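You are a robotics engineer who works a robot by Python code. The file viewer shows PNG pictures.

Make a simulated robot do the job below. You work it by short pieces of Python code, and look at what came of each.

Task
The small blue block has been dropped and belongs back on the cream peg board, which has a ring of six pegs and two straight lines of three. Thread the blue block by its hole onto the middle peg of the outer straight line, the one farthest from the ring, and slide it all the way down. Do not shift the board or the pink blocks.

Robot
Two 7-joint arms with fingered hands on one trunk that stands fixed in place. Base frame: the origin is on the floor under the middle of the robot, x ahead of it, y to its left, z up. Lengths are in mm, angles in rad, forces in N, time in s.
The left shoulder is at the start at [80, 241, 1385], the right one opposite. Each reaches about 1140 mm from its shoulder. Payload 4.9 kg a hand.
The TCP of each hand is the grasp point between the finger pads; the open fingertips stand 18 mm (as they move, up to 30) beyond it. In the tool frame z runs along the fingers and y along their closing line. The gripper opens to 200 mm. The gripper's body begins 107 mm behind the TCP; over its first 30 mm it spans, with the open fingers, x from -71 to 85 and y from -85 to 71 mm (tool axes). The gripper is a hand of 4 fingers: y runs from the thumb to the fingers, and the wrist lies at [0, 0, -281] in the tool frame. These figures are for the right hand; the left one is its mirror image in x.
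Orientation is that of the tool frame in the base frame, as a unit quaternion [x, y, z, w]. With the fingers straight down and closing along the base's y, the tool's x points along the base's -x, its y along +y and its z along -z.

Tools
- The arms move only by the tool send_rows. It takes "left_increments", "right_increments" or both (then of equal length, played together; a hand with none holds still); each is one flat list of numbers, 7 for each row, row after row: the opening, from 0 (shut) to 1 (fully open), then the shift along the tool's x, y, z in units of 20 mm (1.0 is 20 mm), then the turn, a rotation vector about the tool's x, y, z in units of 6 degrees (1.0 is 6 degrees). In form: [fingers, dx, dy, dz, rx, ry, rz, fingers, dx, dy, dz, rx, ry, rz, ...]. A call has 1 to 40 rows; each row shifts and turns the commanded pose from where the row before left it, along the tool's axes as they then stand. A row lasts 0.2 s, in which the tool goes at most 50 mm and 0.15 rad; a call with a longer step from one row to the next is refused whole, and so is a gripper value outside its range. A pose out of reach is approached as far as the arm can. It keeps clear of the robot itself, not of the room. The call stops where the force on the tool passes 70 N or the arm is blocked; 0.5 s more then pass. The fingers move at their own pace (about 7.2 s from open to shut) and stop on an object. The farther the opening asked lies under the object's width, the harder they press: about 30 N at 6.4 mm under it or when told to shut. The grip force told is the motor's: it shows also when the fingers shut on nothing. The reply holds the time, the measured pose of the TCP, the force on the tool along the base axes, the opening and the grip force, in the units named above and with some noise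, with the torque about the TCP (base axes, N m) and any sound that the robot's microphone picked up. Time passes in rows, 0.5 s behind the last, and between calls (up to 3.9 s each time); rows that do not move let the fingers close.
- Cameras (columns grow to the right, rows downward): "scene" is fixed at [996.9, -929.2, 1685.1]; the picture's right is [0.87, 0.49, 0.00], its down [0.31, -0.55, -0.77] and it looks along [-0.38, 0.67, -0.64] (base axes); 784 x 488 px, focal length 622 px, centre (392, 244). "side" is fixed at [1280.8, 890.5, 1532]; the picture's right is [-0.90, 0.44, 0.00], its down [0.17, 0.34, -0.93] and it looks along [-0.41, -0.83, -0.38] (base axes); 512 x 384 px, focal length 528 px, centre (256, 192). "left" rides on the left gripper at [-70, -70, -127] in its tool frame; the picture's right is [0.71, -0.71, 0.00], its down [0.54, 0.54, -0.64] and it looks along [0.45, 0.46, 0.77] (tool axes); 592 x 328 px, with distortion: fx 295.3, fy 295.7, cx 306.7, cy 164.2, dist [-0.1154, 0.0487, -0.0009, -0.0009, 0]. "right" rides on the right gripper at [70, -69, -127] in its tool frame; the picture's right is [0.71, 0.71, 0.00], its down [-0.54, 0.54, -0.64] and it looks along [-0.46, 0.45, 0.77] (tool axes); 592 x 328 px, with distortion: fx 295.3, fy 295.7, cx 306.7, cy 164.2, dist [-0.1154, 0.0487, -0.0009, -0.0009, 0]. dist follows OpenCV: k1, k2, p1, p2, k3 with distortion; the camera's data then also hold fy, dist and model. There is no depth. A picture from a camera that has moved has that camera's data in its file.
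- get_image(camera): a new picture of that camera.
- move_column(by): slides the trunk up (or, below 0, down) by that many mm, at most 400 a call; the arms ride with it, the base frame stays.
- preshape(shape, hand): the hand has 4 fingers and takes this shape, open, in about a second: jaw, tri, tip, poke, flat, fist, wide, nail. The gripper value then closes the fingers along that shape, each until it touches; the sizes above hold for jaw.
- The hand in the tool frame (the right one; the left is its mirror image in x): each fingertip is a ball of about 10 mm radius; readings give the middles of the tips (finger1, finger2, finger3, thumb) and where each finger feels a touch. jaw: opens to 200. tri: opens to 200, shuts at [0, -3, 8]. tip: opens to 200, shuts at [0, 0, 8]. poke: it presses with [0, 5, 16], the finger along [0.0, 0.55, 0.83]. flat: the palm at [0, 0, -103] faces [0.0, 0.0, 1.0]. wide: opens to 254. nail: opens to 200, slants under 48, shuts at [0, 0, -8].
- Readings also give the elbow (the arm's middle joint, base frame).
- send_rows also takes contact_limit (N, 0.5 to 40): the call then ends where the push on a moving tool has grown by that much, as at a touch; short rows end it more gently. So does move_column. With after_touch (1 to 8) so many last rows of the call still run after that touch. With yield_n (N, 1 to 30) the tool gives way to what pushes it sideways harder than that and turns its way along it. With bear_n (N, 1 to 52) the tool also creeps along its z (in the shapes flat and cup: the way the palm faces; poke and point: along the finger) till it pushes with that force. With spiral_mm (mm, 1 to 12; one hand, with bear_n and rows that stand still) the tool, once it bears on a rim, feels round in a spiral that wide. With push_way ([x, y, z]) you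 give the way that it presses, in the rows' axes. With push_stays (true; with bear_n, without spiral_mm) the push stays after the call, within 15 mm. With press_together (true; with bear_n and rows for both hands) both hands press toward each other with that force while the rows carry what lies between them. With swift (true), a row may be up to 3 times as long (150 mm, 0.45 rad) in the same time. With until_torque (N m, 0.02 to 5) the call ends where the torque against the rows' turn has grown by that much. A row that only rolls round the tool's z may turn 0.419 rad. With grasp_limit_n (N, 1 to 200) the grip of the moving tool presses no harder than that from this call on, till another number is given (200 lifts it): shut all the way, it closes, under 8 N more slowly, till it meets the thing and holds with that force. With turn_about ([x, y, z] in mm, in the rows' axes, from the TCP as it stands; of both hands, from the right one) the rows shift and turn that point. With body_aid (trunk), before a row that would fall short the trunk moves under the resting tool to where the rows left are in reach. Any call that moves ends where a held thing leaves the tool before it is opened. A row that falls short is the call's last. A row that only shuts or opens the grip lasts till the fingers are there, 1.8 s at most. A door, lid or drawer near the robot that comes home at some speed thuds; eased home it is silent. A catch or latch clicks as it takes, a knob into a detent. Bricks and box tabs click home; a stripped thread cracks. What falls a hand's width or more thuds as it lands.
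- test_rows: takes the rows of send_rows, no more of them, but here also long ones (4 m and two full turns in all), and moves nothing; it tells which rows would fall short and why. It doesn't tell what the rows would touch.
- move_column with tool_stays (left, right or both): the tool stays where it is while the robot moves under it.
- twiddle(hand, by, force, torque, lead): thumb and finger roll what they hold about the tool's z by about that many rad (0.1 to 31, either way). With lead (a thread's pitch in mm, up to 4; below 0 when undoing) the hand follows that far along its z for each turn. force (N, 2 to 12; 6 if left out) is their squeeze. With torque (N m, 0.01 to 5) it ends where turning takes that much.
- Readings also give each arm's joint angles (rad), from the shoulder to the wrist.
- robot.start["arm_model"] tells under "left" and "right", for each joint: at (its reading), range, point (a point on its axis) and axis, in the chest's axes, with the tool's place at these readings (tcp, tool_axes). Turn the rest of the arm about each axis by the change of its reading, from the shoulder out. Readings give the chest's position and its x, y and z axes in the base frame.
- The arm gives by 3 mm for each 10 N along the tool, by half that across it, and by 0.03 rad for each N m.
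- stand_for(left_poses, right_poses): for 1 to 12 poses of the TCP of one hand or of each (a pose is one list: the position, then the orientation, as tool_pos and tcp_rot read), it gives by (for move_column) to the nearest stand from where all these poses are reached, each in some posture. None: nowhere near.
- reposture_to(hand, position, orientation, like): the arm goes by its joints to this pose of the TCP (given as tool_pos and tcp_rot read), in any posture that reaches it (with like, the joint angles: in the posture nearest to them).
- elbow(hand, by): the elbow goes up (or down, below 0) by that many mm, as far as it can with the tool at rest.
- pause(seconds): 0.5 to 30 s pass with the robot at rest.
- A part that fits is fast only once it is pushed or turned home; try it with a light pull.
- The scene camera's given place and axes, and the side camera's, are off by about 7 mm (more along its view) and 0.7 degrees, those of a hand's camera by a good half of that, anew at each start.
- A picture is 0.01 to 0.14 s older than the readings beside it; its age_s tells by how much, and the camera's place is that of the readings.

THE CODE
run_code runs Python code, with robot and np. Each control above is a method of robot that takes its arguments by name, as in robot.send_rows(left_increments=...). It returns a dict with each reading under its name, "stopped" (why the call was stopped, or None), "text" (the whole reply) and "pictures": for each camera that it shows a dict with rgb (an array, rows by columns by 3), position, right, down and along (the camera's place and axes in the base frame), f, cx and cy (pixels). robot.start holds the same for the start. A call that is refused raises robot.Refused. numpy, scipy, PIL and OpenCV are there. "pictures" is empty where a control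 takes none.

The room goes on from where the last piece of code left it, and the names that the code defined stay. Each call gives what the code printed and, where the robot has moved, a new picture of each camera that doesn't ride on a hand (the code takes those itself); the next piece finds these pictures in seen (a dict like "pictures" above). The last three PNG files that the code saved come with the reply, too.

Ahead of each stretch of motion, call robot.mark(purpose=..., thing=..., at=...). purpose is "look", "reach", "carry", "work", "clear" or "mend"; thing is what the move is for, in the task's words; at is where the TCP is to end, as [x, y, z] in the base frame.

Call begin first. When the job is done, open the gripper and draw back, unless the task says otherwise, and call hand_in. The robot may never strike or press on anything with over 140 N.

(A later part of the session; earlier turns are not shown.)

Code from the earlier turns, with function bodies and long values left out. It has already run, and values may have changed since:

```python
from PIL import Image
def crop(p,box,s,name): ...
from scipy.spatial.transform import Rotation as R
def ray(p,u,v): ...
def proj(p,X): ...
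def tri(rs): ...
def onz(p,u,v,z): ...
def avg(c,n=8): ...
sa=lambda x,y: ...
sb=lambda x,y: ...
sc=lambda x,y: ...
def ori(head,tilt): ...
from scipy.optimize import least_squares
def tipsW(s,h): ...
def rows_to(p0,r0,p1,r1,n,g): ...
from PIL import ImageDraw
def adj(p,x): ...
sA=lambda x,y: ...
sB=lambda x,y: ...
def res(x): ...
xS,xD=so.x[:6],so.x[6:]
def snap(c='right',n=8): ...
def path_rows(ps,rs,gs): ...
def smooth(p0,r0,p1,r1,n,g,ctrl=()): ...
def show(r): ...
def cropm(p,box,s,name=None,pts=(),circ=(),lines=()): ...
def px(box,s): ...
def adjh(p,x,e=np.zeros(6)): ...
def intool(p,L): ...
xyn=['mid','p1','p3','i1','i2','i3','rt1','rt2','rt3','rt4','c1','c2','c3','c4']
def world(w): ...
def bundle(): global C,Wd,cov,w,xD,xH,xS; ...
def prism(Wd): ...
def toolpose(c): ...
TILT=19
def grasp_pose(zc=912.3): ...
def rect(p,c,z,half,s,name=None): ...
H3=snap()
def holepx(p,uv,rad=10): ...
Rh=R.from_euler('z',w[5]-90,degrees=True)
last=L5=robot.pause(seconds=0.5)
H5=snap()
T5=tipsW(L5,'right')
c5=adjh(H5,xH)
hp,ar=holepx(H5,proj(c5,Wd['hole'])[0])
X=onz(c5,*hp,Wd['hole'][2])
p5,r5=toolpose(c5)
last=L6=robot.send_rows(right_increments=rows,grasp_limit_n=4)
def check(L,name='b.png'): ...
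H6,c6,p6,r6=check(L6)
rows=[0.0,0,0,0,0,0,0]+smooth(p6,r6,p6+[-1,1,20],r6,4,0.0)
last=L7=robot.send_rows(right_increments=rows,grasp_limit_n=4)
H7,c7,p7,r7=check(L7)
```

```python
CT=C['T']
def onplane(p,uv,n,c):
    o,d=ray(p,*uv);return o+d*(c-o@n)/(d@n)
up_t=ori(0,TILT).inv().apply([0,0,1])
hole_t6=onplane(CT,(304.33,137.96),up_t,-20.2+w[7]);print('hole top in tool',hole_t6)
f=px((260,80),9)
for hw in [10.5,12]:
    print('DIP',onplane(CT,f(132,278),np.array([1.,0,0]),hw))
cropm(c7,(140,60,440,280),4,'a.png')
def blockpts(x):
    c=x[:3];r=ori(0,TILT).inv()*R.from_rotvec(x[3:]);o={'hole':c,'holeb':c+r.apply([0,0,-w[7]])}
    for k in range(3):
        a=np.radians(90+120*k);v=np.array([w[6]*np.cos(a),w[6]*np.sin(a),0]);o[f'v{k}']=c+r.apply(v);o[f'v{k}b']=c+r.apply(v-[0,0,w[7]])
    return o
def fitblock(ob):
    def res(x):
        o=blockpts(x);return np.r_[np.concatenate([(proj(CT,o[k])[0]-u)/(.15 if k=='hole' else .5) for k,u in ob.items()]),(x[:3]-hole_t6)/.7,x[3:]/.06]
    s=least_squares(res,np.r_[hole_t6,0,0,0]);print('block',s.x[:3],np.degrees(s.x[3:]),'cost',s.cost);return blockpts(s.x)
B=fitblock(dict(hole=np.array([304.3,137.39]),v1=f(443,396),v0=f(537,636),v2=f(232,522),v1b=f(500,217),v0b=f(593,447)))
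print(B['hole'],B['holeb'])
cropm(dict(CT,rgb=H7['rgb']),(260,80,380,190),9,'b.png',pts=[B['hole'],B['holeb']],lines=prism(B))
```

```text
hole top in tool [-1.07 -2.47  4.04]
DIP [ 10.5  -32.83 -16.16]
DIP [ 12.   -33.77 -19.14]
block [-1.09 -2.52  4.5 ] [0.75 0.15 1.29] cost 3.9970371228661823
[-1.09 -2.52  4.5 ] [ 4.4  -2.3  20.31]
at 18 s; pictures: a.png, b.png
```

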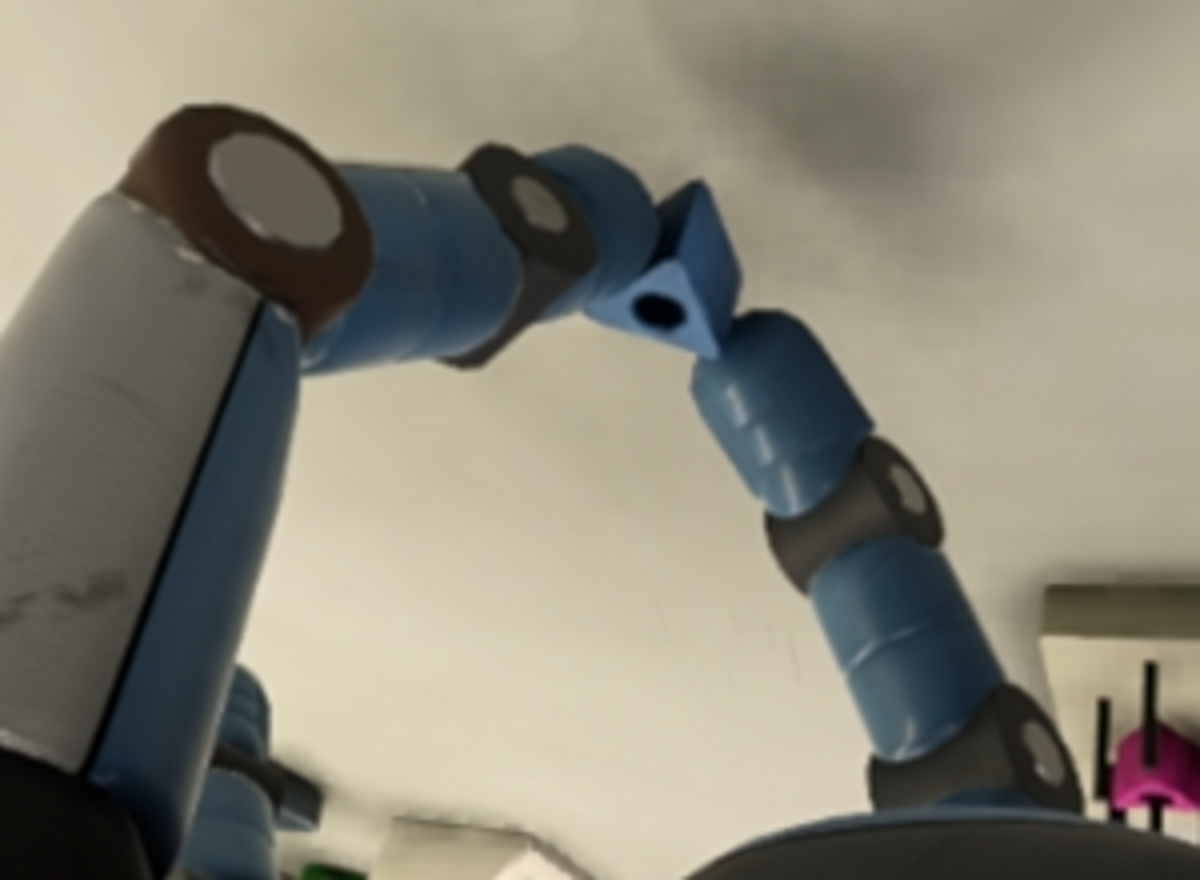

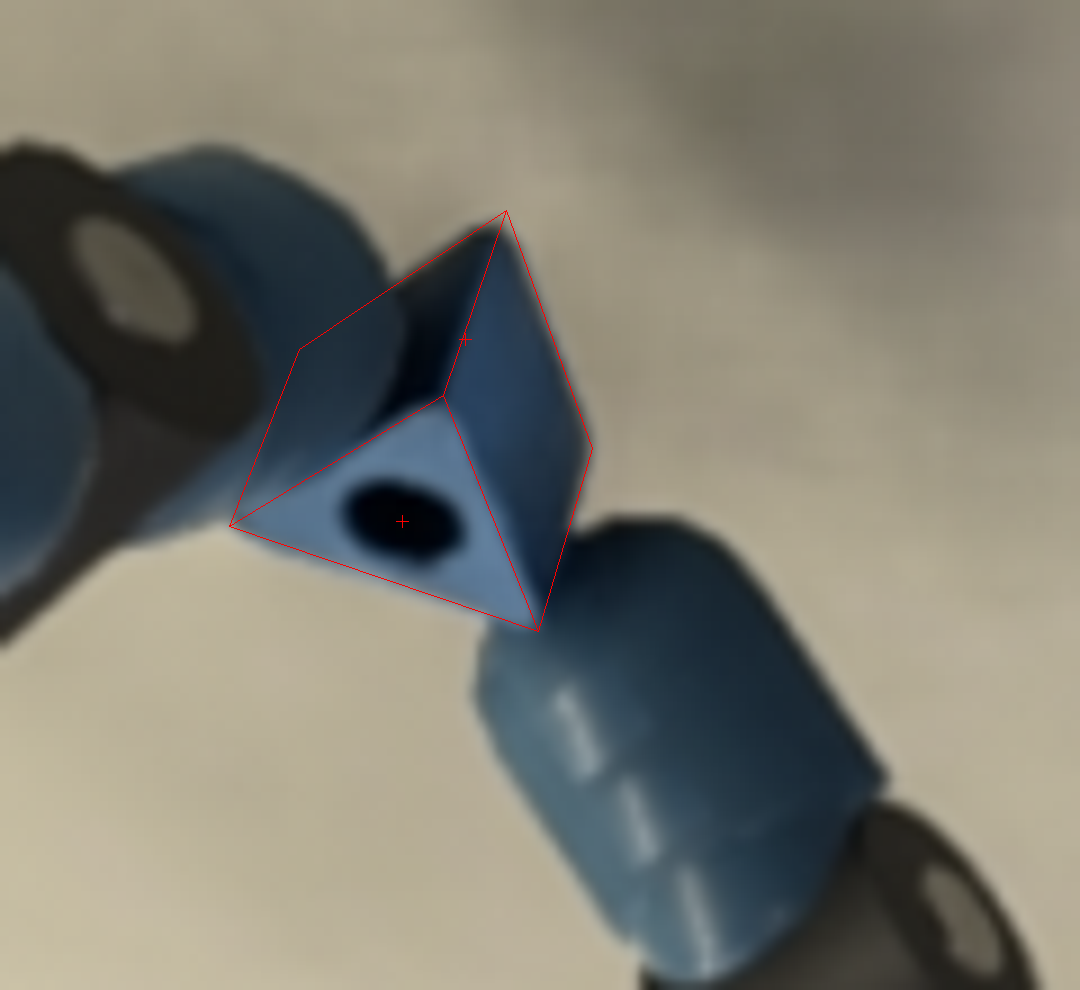

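```python
print(onplane(CT,px((140,60),4)(906,487),np.array([1.,0,0]),11))
def sdf(Q,sgn,op=0):
    c=np.array([0,sgn*(18.5+op),7.8]);a=np.array([0,-sgn*15,24.]);a/=np.linalg.norm(a)
    t=(Q-c)@a;rr=np.linalg.norm(Q-c-np.outer(t,a),axis=1);q=np.stack([rr-5,t-4.5],1)
    return np.linalg.norm(np.maximum(q,0),axis=1)+np.minimum(q.max(1),0)-6
def place(hd,dz):
    r=ori(hd,TILT);mid=(B['hole']+B['holeb'])/2
    p=Wd['mid']-r.apply(mid);p[2]=Wd['mid'][2]+dz-r.apply(B['holeb'])[2];return p,r
def clear(p,r,op=0):
    o={}
    for n in ['p1','p3','i1','i2','i3']:
        Q=r.inv().apply(np.linspace(Wd[n],Wd[n+'T'],26)-p);o[n]=round(min(sdf(Q,1,op).min(),sdf(Q,-1,op).min())-1.6,1)
    return o
for hd in [15,20,24,28,32]:
    for dz in [0,3,6]:
        p,r=place(hd,dz);print(hd,dz,p,{k:float(v) for k,v in clear(p,r).items()},min(clear(p,r,2).values()),'idle',p+r.apply([133,0,-3]))
```

```text
[ 11.    35.13 -12.55]
15 0 [997.36   3.09 933.78] {'p1': 10.5, 'p3': 6.9, 'i1': 19.0, 'i2': -2.6, 'i3': 4.1} -2.5 idle [874.95 -29.71 893.32]
15 3 [997.36   3.09 936.78] {'p1': 10.5, 'p3': 6.9, 'i1': 19.4, 'i2': -1.5, 'i3': 4.9} -1.7 idle [874.95 -29.71 896.32]
15 6 [997.36   3.09 939.78] {'p1': 10.5, 'p3': 6.9, 'i1': 19.9, 'i2': -0.3, 'i3': 5.8} -0.6 idle [874.95 -29.71 899.32]
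20 0 [997.23   2.83 933.78] {'p1': 8.8, 'p3': 5.7, 'i1': 21.3, 'i2': -0.4, 'i3': 2.3} -0.1 idle [878.14 -40.52 893.32]
20 3 [997.23   2.83 936.78] {'p1': 8.8, 'p3': 5.7, 'i1': 21.5, 'i2': 0.5, 'i3': 3.3} 0.6 idle [878.14 -40.52 896.32]
20 6 [997.23   2.83 939.78] {'p1': 8.8, 'p3': 5.7, 'i1': 21.9, 'i2': 1.5, 'i3': 4.5} 1.4 idle [878.14 -40.52 899.32]
24 0 [997.13   2.6  933.78] {'p1': 7.4, 'p3': 4.6, 'i1': 23.0, 'i2': 1.4, 'i3': 1.1} -0.6 idle [881.36 -48.94 893.32]
24 3 [997.13   2.6  936.78] {'p1': 7.4, 'p3': 4.6, 'i1': 23.2, 'i2': 2.1, 'i3': 2.3} 0.6 idle [881.36 -48.94 896.32]
24 6 [997.13   2.6  939.78] {'p1': 7.4, 'p3': 4.6, 'i1': 23.5, 'i2': 3.1, 'i3': 3.7} 2.0 idle [881.36 -48.94 899.32]
28 0 [997.06   2.37 933.78] {'p1': 5.9, 'p3': 3.6, 'i1': 24.7, 'i2': 3.2, 'i3': 0.0} -1.6 idle [885.16 -57.12 893.32]
28 3 [997.06   2.37 936.78] {'p1': 5.9, 'p3': 3.6, 'i1': 24.8, 'i2': 3.8, 'i3': 1.5} -0.2 idle [885.16 -57.12 896.32]
28 6 [997.06   2.37 939.78] {'p1': 5.9, 'p3': 3.6, 'i1': 25.0, 'i2': 4.6, 'i3': 3.0} 1.3 idle [885.16 -57.12 899.32]
32 0 [997.     2.14 933.78] {'p1': 4.4, 'p3': 2.6, 'i1': 26.4, 'i2': 5.0, 'i3': -0.6} -2.3 idle [889.52 -65.02 893.32]
32 3 [997.     2.14 936.78] {'p1': 4.4, 'p3': 2.6, 'i1': 26.4, 'i2': 5.5, 'i3': 1.0} -0.7 idle [889.52 -65.02 896.32]
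32 6 [997.     2.14 939.78] {'p1': 4.4, 'p3': 2.6, 'i1': 26.5, 'i2': 6.2, 'i3': 2.7} 1.0 idle [889.52 -65.02 899.32]
at 18 s; pictures: none, as the robot has not moved
```

```python
HD=24.5
ph,rh=place(HD,39)
rows=smooth(p7,r7,ph,rh,14,0.0,ctrl=[[1012,-225,995],[1000,-50,985]])
t=robot.test_rows(right_increments=rows);print(t['text'])
assert t['text'].startswith('every')
robot.mark(purpose='carry',thing='small blue block',at=[float(v) for v in place(HD,0)[0]])
last=L8=robot.send_rows(right_increments=rows);show(last)
H8=snap();D8=snap('side');S8=snap('scene');c8=adjh(H8,xH);p8,r8=toolpose(c8);print(ph,p8,holepx(H8,(304.3,137.4)))
pegl=[[Wd[n],Wd[n+'T']] for n in xyn[:6]]
cropm(c8,(220,0,420,170),6,'a.png')
cropm(c8,(220,0,420,170),6,'b.png',lines=pegl)
cropm(adj(D8,xD),(150,235,230,325),12,'c.png',pts=[Wd['midT'],p8+r8.apply(B['holeb'])])
```

```text
every row is in reach
right fingertips at the last pose, as now bent (base frame): [[878.0, -51.0, 932.0], [991.0, 19.0, 965.0], [1105.0, 53.0, 1012.0], [1005.0, -13.0, 964.0]]
stopped stopped in row 8 (right hand): the held thing left the tool; the commanded pose is now the measured one
time: 20.1
right_tool_pos: [1003.8, -117.7, 983.6]
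right_tcp_rot: [-0.166, 0.973, 0.027, 0.16]
right_wrist_force: [0.0, 0.5, 0.6]
right_wrist_torque: [0.01, -0.01, 0.03]
right_grip_width: 4.4
right_grasp_force: 0.1
right_shape: tip
right_fingertips: [[144.8, 0.3, -12.8], [0.0, 12.1, 8.4], [-145.5, 0.1, -13.0], [0.1, -10.8, 7.6]]
right_joint angles: [-0.438, 1.644, 1.606, 0.674, 1.677, 1.325, 0.979]
right_elbow: [499.7, -87.6, 1236.8]
right joints allow a turn about the tool's z of: [1.92, -4.014]
trunk travel left (down, up): [-223.0, 617.0]
chest position: [7.9, -0.4, 1204.8]
chest axes: [[1.0, -0.0001, -0.006], [0.0001, 1.0, 0.0006], [0.006, -0.0006, 1.0]]
stopped in row 8 (right hand): the held thing left the tool; the commanded pose is now the measured one
[997.12   2.57 972.78] [1005.87 -116.47  981.71] (array([305.08, 139.13]), 245.921875)
at 20 s; pictures: scene, side, a.png, b.png, c.png
```

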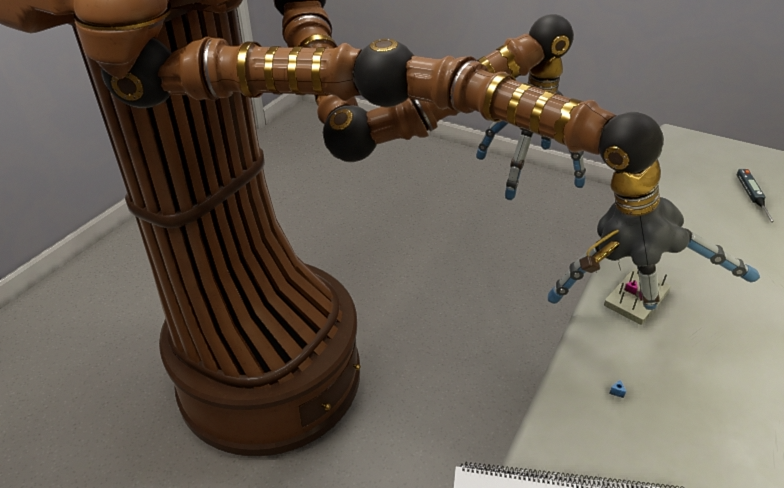

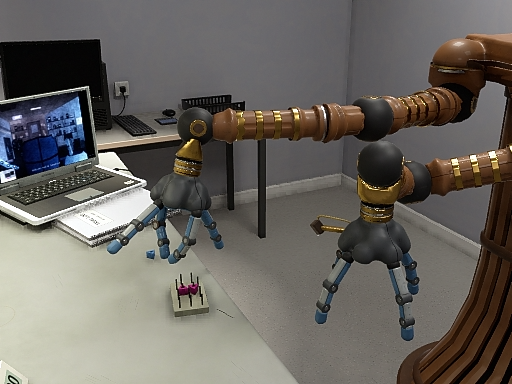

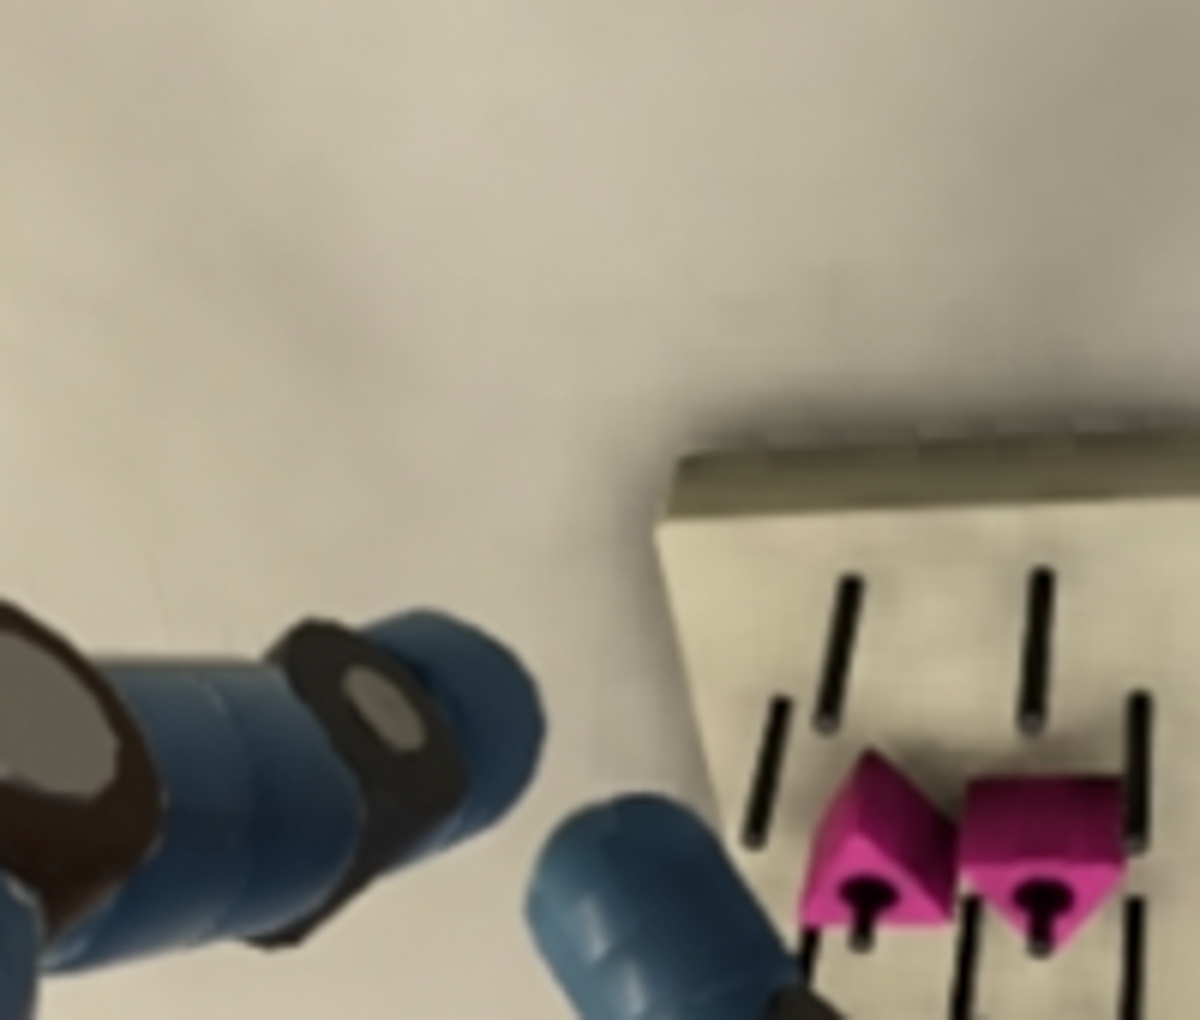

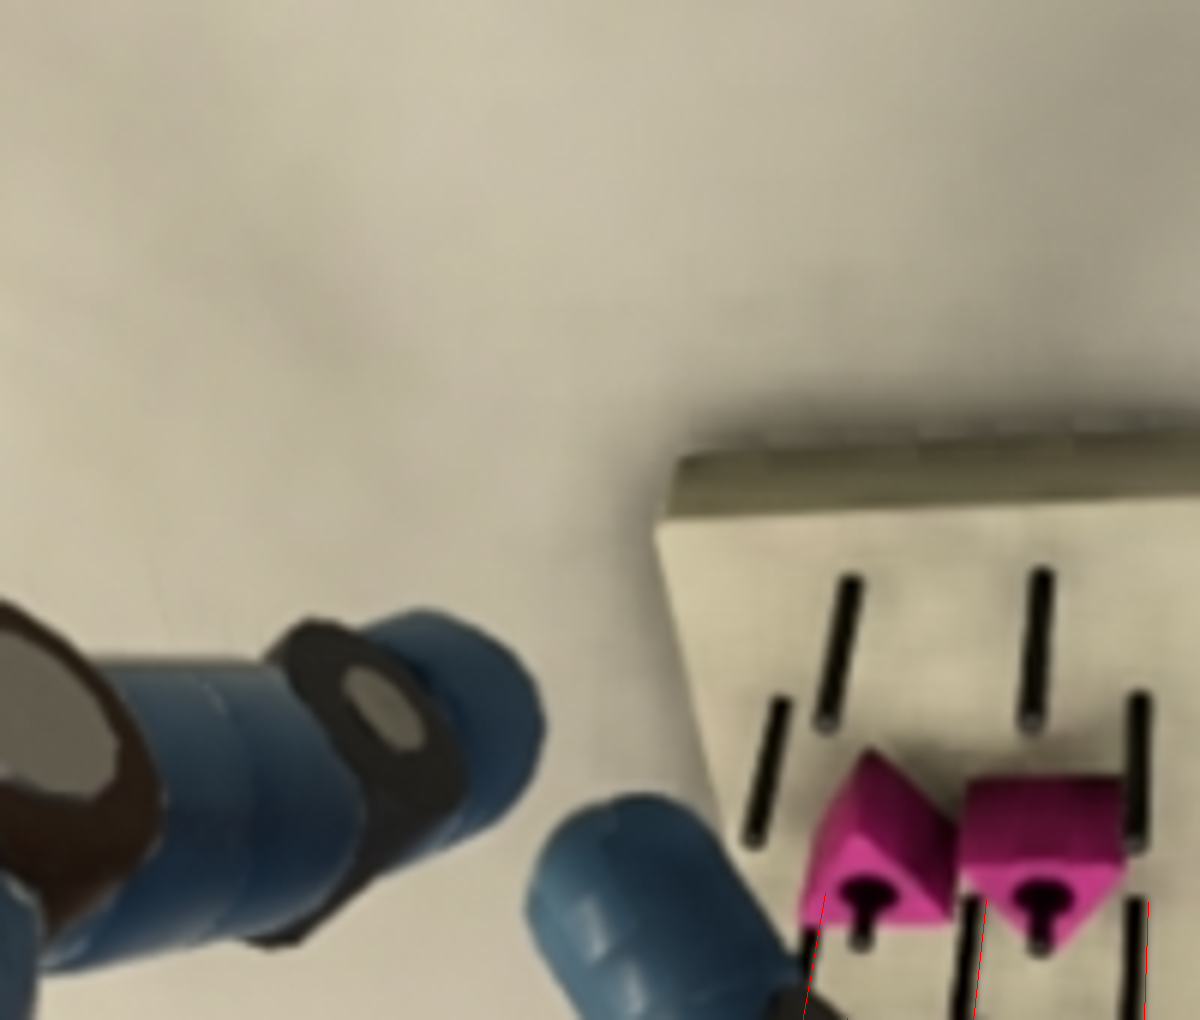

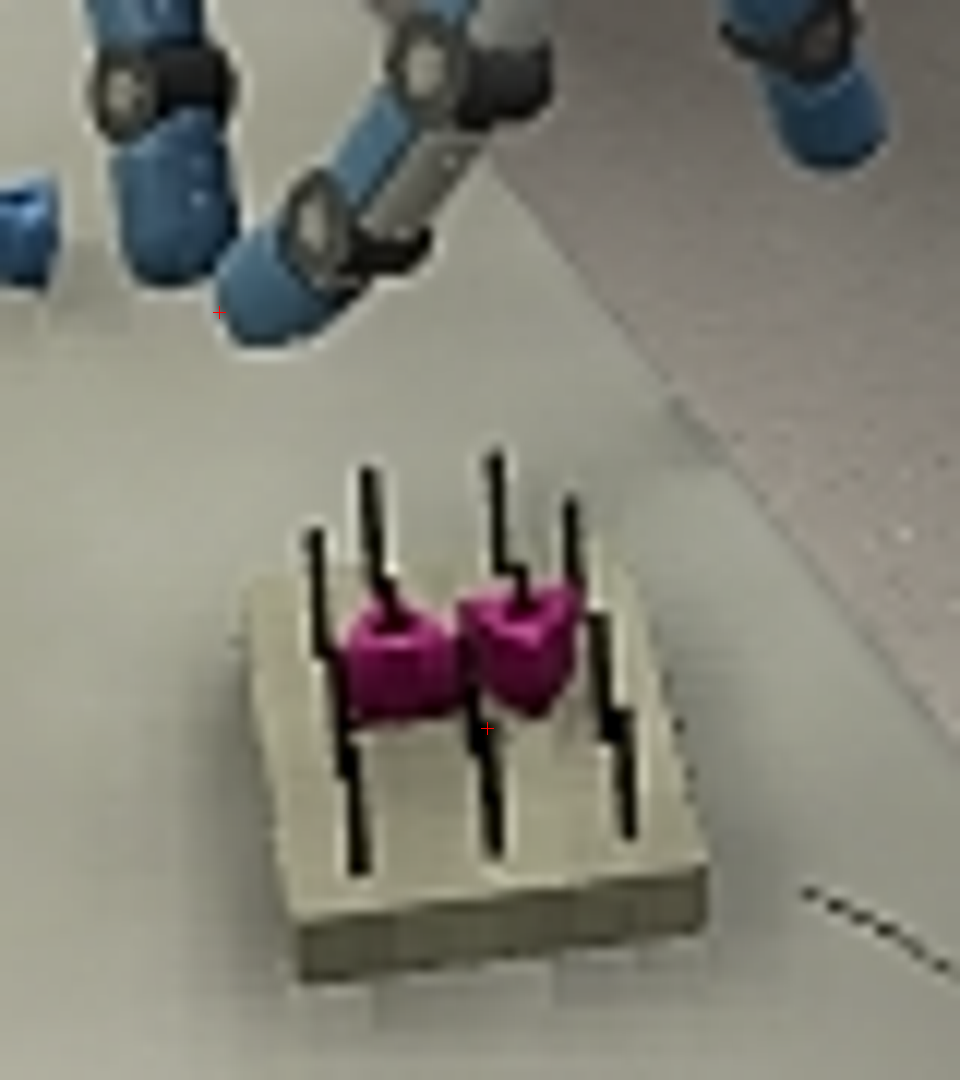

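```python
g=robot.get_image(camera='right');print(g['text'],g.keys())
H8b=snap();print(np.abs(H8b['rgb'].astype(int)-H8['rgb']).max(),H8b['position'],H8['position'])
cropm(S8,(600,370,640,410),20,'a.png')
sh=Image.new('RGB',(1400,1400))
for i,H in enumerate([H3,H5,H6,H7]):
    sh.paste(cropm(dict(CT,rgb=H['rgb']),(275,95,345,165),10,lines=prism(B)),(700*(i%2),700*(i//2)))
sh.save('b.png')
cropm(H8b,(0,0,592,328),2,'c.png')
```

```text
taken dict_keys(['stopped', 'text', 'taken', 'pictures'])
3 [ 927.5 -217.4 1079.2] [ 927.5 -217.4 1079.2]
at 20 s; pictures: a.png, b.png, c.png
```

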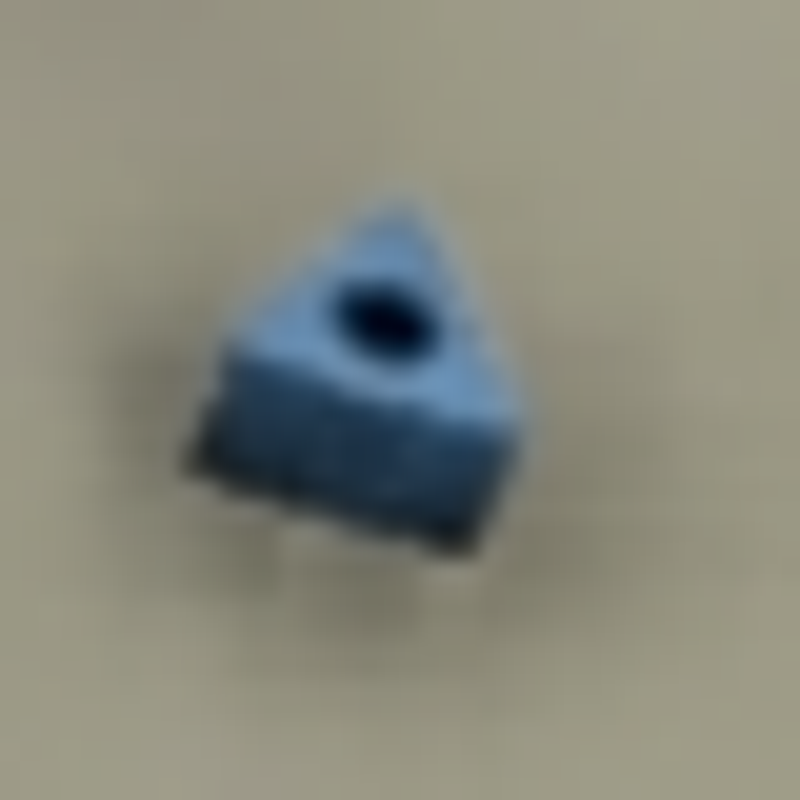

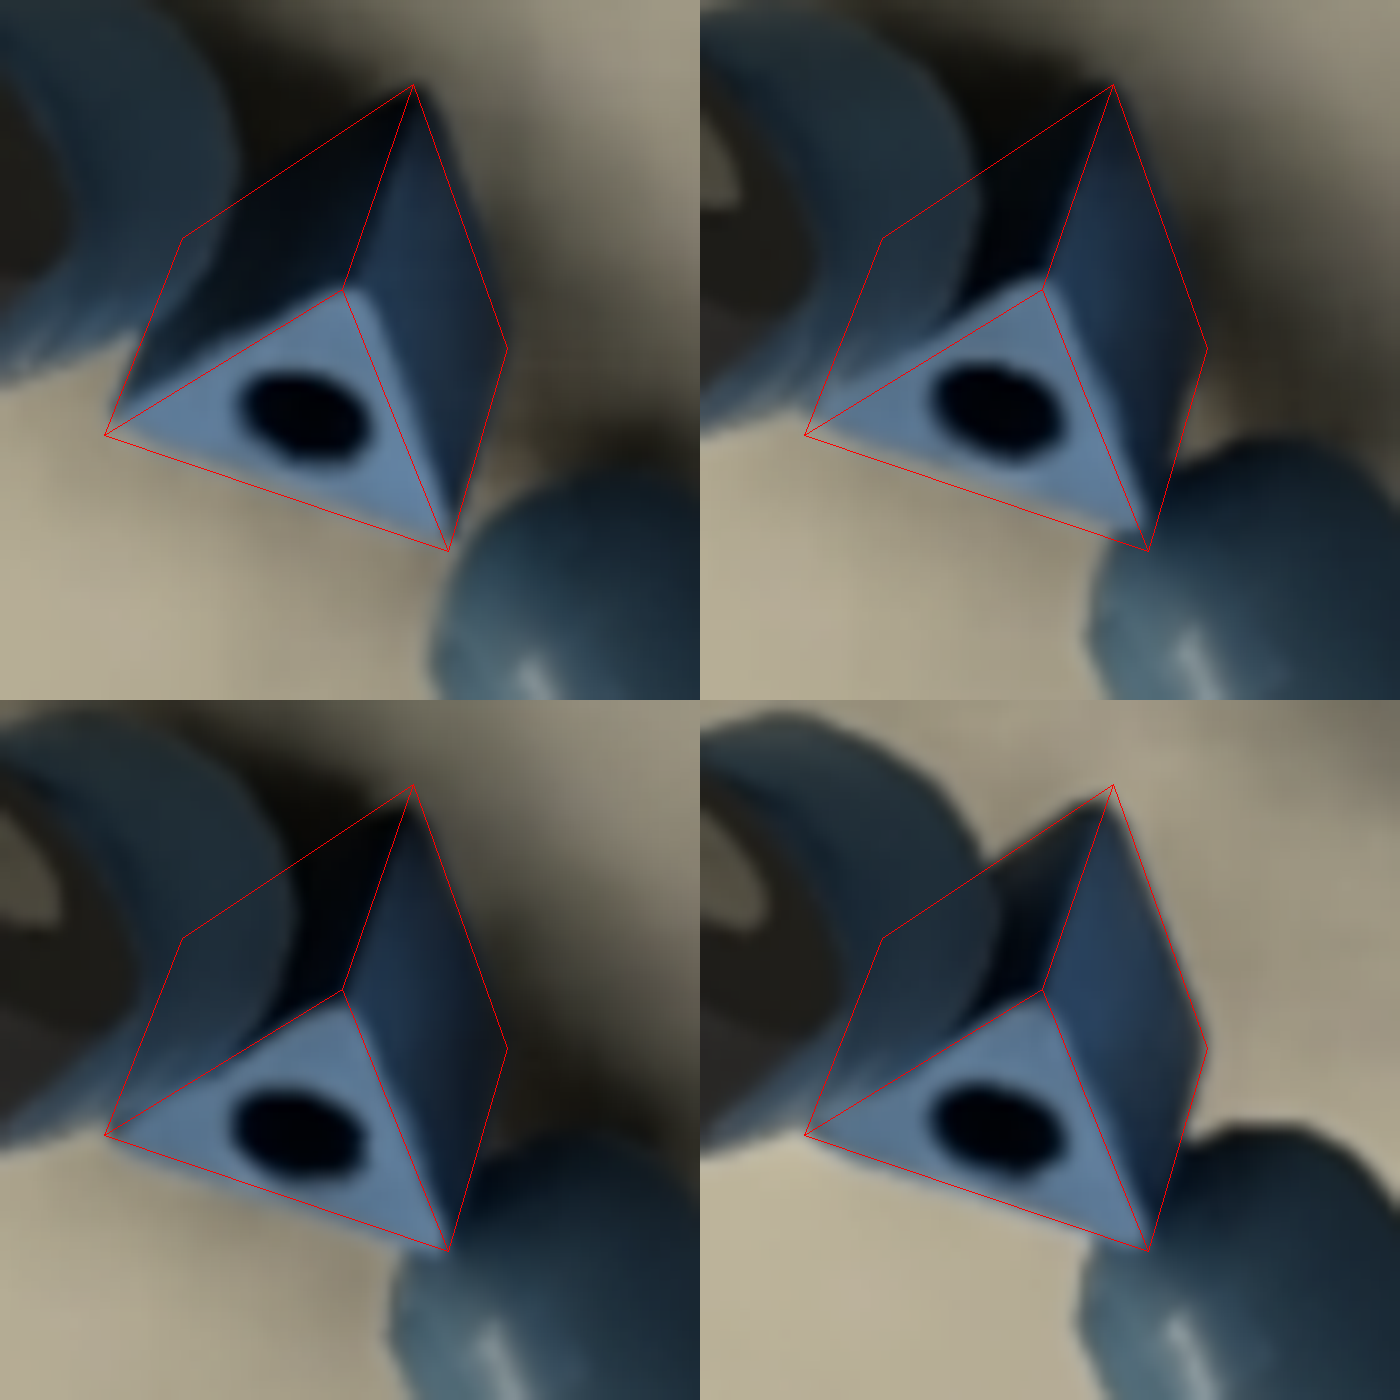

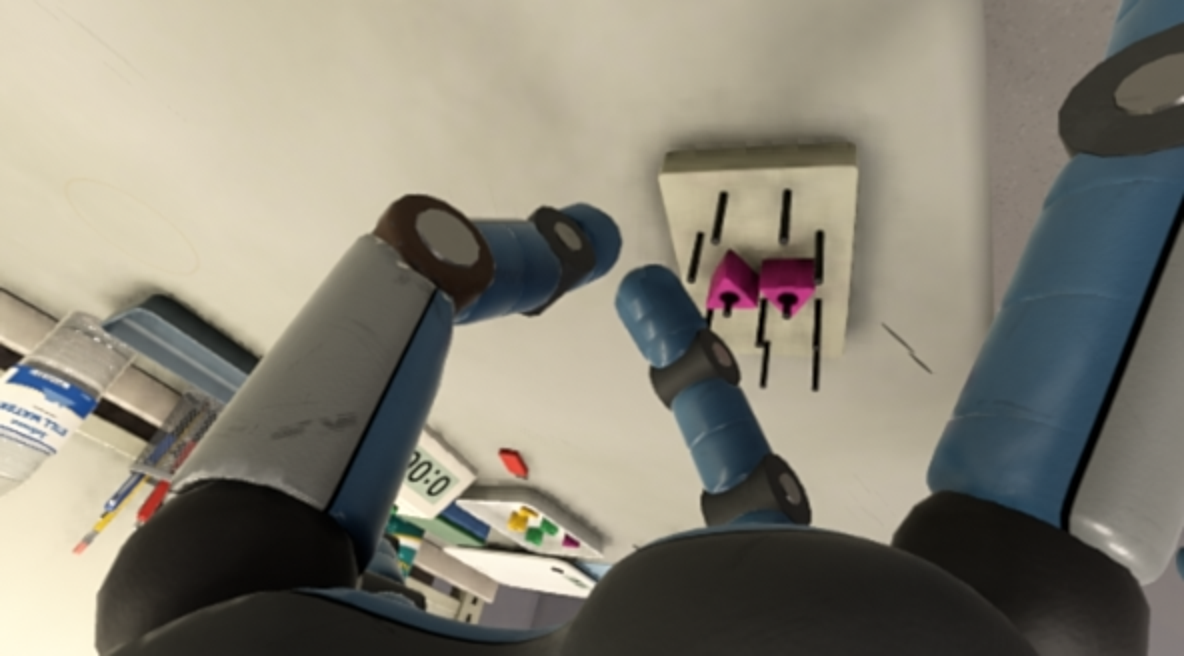

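```python
f=px((600,370),20);zt_top=Wd['hole'][2]
hb=onz(C['S'],*f(386,322),zt_top)+(Wd['hole']-onz(C['S'],*sc(363,293),zt_top))
V=[onz(C['S'],*f(*q),zt_top) for q in [(402,185),(222,350),(530,428)]];h=np.mean(V,0)
yw=np.mean([(np.degrees(np.arctan2(*(v-h)[1::-1]))-120*k)%360 for k,v in enumerate(V)])-2;print(hb,yw)
robot.mark(purpose='mend',thing='small blue block',at=[float(hb[0]),float(hb[1]+3),910.0])
last=robot.preshape(shape='nail',hand='right');show(last)
p0=np.array(last['right_tool_pos']);r0=R.from_quat(last['right_tcp_rot'])
n=int(np.clip((last['right_grip_width']-34)/28/.2-1,9,30))
rg=ori(yw-90,TILT)
rows=smooth(p0,r0,[hb[0]-2,hb[1]+3,948],rg,n,0.17,ctrl=[[hb[0]-4,hb[1]+10,985]])
t=robot.test_rows(right_increments=rows);print(t['text']);assert t['text'].startswith('every')
last=L9=robot.send_rows(right_increments=rows,grasp_limit_n=10);show(last)
H9=snap();D9=snap('side');c9=adjh(H9,xH);T9=tipsW(L9,'right')
cropm(c9,(180,50,420,260),5,'a.png',pts=[hb],circ=[(T9[1],10),(T9[3],10)])
cropm(adj(D9,xD),(110,200,220,280),10,'c.png',circ=[(t,10) for t in T9])
```

```text
[1010.32 -263.1   916.26] 97.51067025507614
stopped None
time: 21.0
right_tool_pos: [1003.6, -117.2, 983.9]
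right_tcp_rot: [-0.166, 0.973, 0.027, 0.16]
right_wrist_force: [-0.2, -0.9, 0.6]
right_wrist_torque: [-0.01, -0.03, 0.02]
right_grip_width: 186.5
right_grasp_force: 0.0
right_shape: nail
right_fingertips: [[145.6, 0.0, -12.9], [-0.3, 105.4, 10.0], [-145.5, 0.1, -13.0], [-0.9, -106.1, 8.7]]
right_joint angles: [-0.438, 1.644, 1.607, 0.675, 1.677, 1.326, 0.977]
right_elbow: [499.7, -87.6, 1236.8]
trunk travel left (down, up): [-223.0, 617.0]
chest position: [7.8, 0.0, 1204.8]
chest axes: [[1.0, 0.0, -0.0059], [0.0, 1.0, 0.0003], [0.0059, -0.0003, 1.0]]
every row is in reach
right fingertips at the last pose, as now bent (base frame): [[868.0, -279.0, 911.0], [997.0, -152.0, 938.0], [1141.0, -243.0, 1006.0], [1026.0, -367.0, 939.0]]
stopped None
time: 27.0
right_tool_pos: [1008.4, -260.1, 945.8]
right_tcp_rot: [-0.066, 0.984, 0.008, 0.164]
right_wrist_force: [0.1, -0.8, 0.0]
right_wrist_torque: [0.02, 0.0, 0.0]
right_grip_width: 33.6
right_grasp_force: 0.1
right_shape: nail
right_fingertips: [[144.7, -0.3, -12.2], [0.1, 26.8, -7.2], [-141.1, -0.6, -7.9], [0.1, -27.0, -7.9]]
right_joint angles: [-0.316, 1.606, 1.62, 0.733, 1.686, 1.276, 0.997]
right_elbow: [518.0, -142.2, 1217.6]
right joints allow a turn about the tool's z of: [1.92, -4.014]
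trunk travel left (down, up): [-223.0, 617.0]
chest position: [7.9, -0.6, 1204.8]
chest axes: [[1.0, 0.0, -0.006], [0.0, 1.0, 0.0008], [0.006, -0.0008, 1.0]]
at 27 s; pictures: scene, side, a.png, c.png
```

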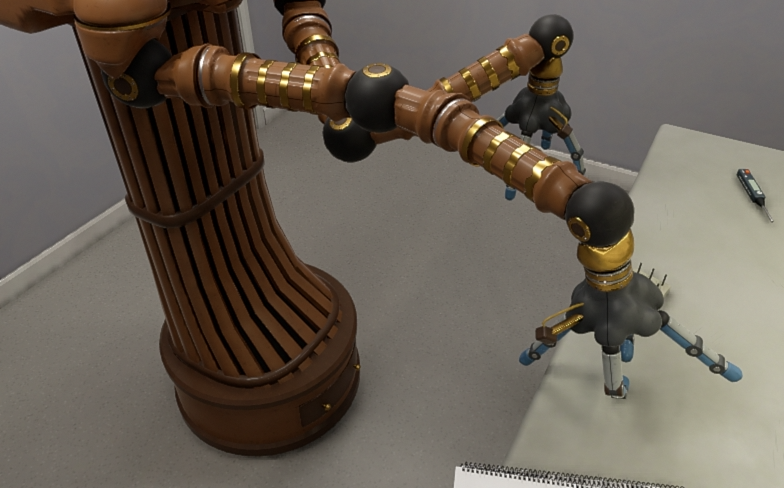

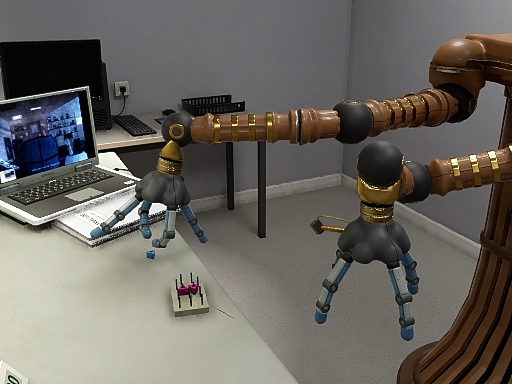

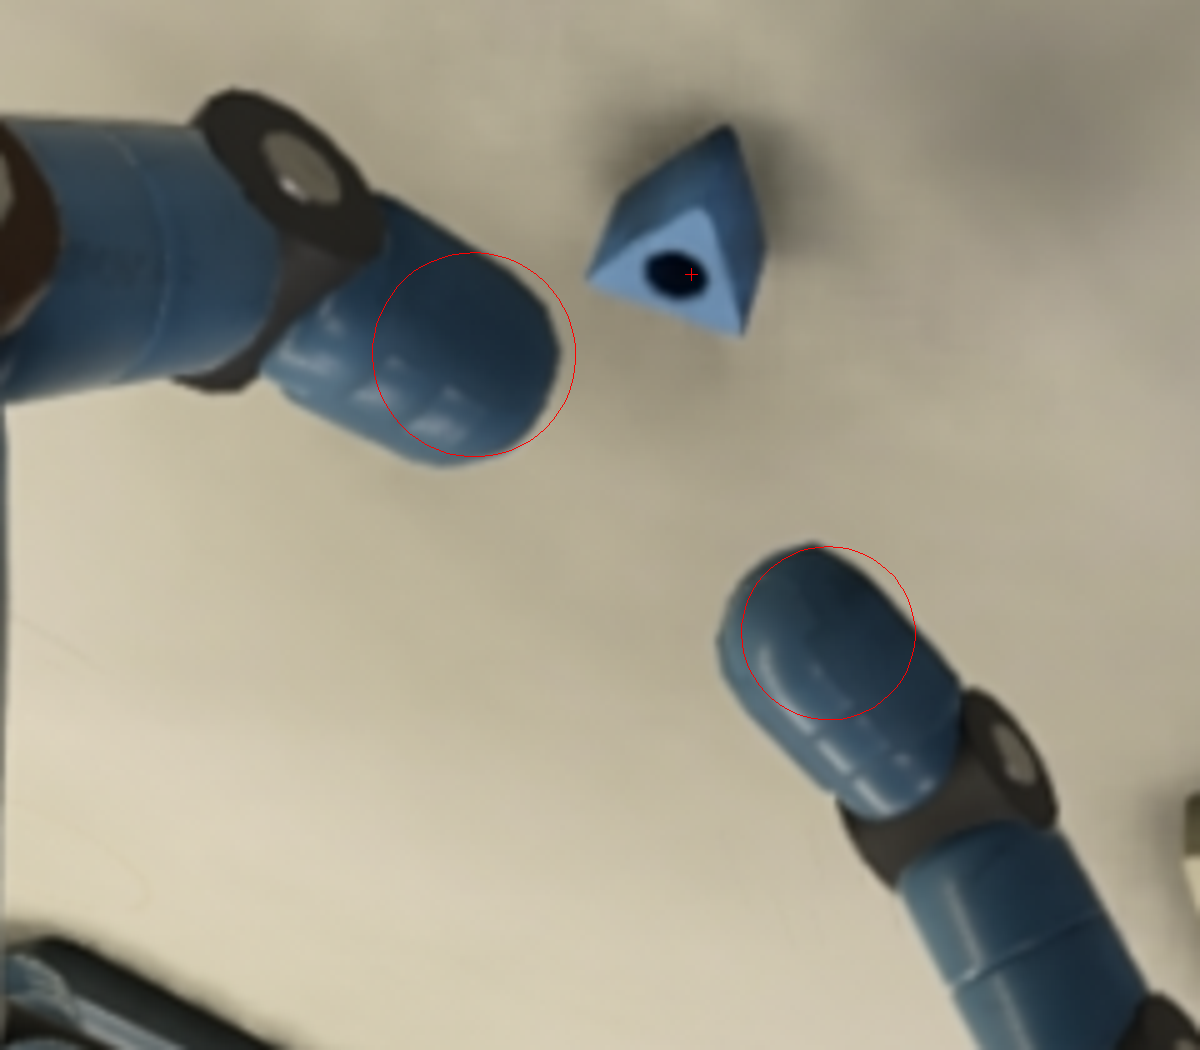

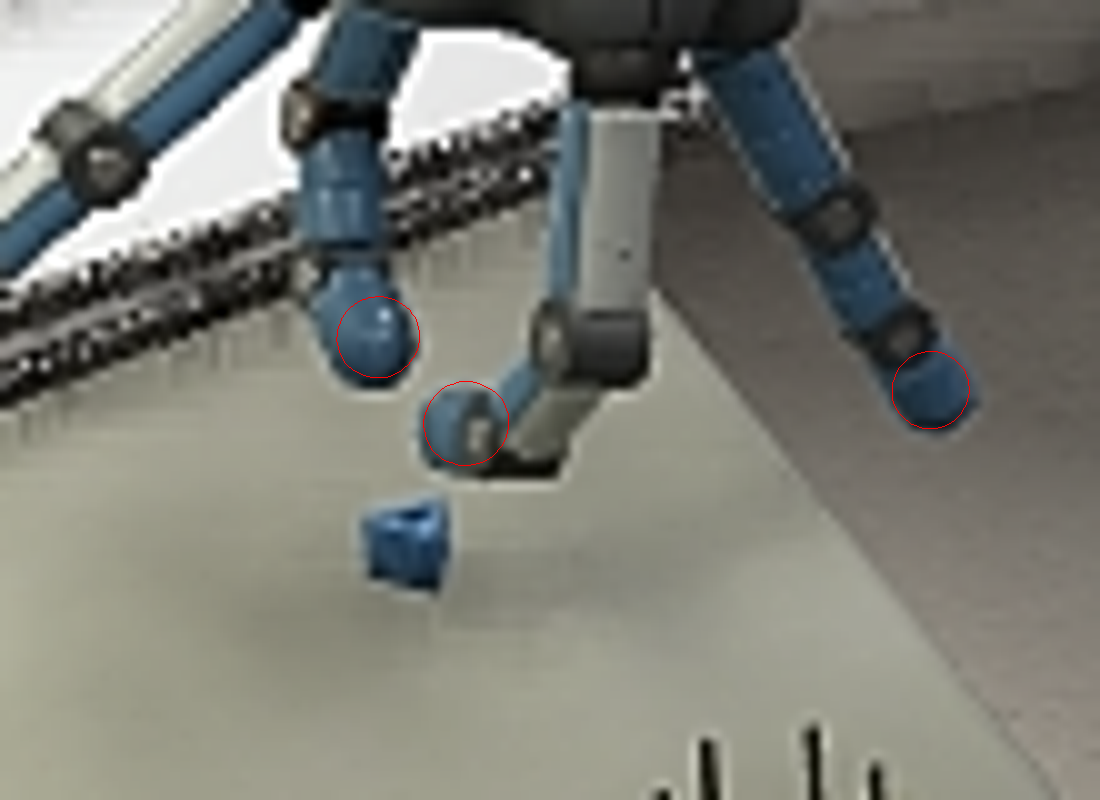

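```python
f=px((180,50),5)
for hw in [10.5,11.5]:
    print(onplane(CT,f(303,168),np.array([1.,0,0]),hw),onplane(CT,f(1014,752),np.array([1.,0,0]),hw))
hp,ar=holepx(H9,f(676,275));hb=onz(c9,*hp,zt_top);p9,r9=toolpose(c9);print(hb,p9)
im=rect(c9,hb,zt_top,18,20);d=ImageDraw.Draw(im)
yw=96.5
d.line([(360+20*12.8*np.cos(np.radians(yw+120*k)),360-20*12.8*np.sin(np.radians(yw+120*k))) for k in range(4)],fill='red');im.save('a.png')
def gam(p,g=.55):
    q=dict(p);q['rgb']=(255*(p['rgb']/255.)**g).astype(np.uint8);return q
cropm(gam(c9),(225,80,385,225),8,'b.png')
LH=snap('left');cropm(gam(snap('side')),(305,290,425,345),12,'c.png')
```

```text
[ 10.5  -52.09 -16.53] [ 10.5   50.57 -16.54]
[ 11.5  -52.4  -18.51] [ 11.5   48.53 -18.52]
[1012.11 -263.88  916.26] [1011.07 -260.15  945.82]
at 27 s; pictures: a.png, b.png, c.png
```

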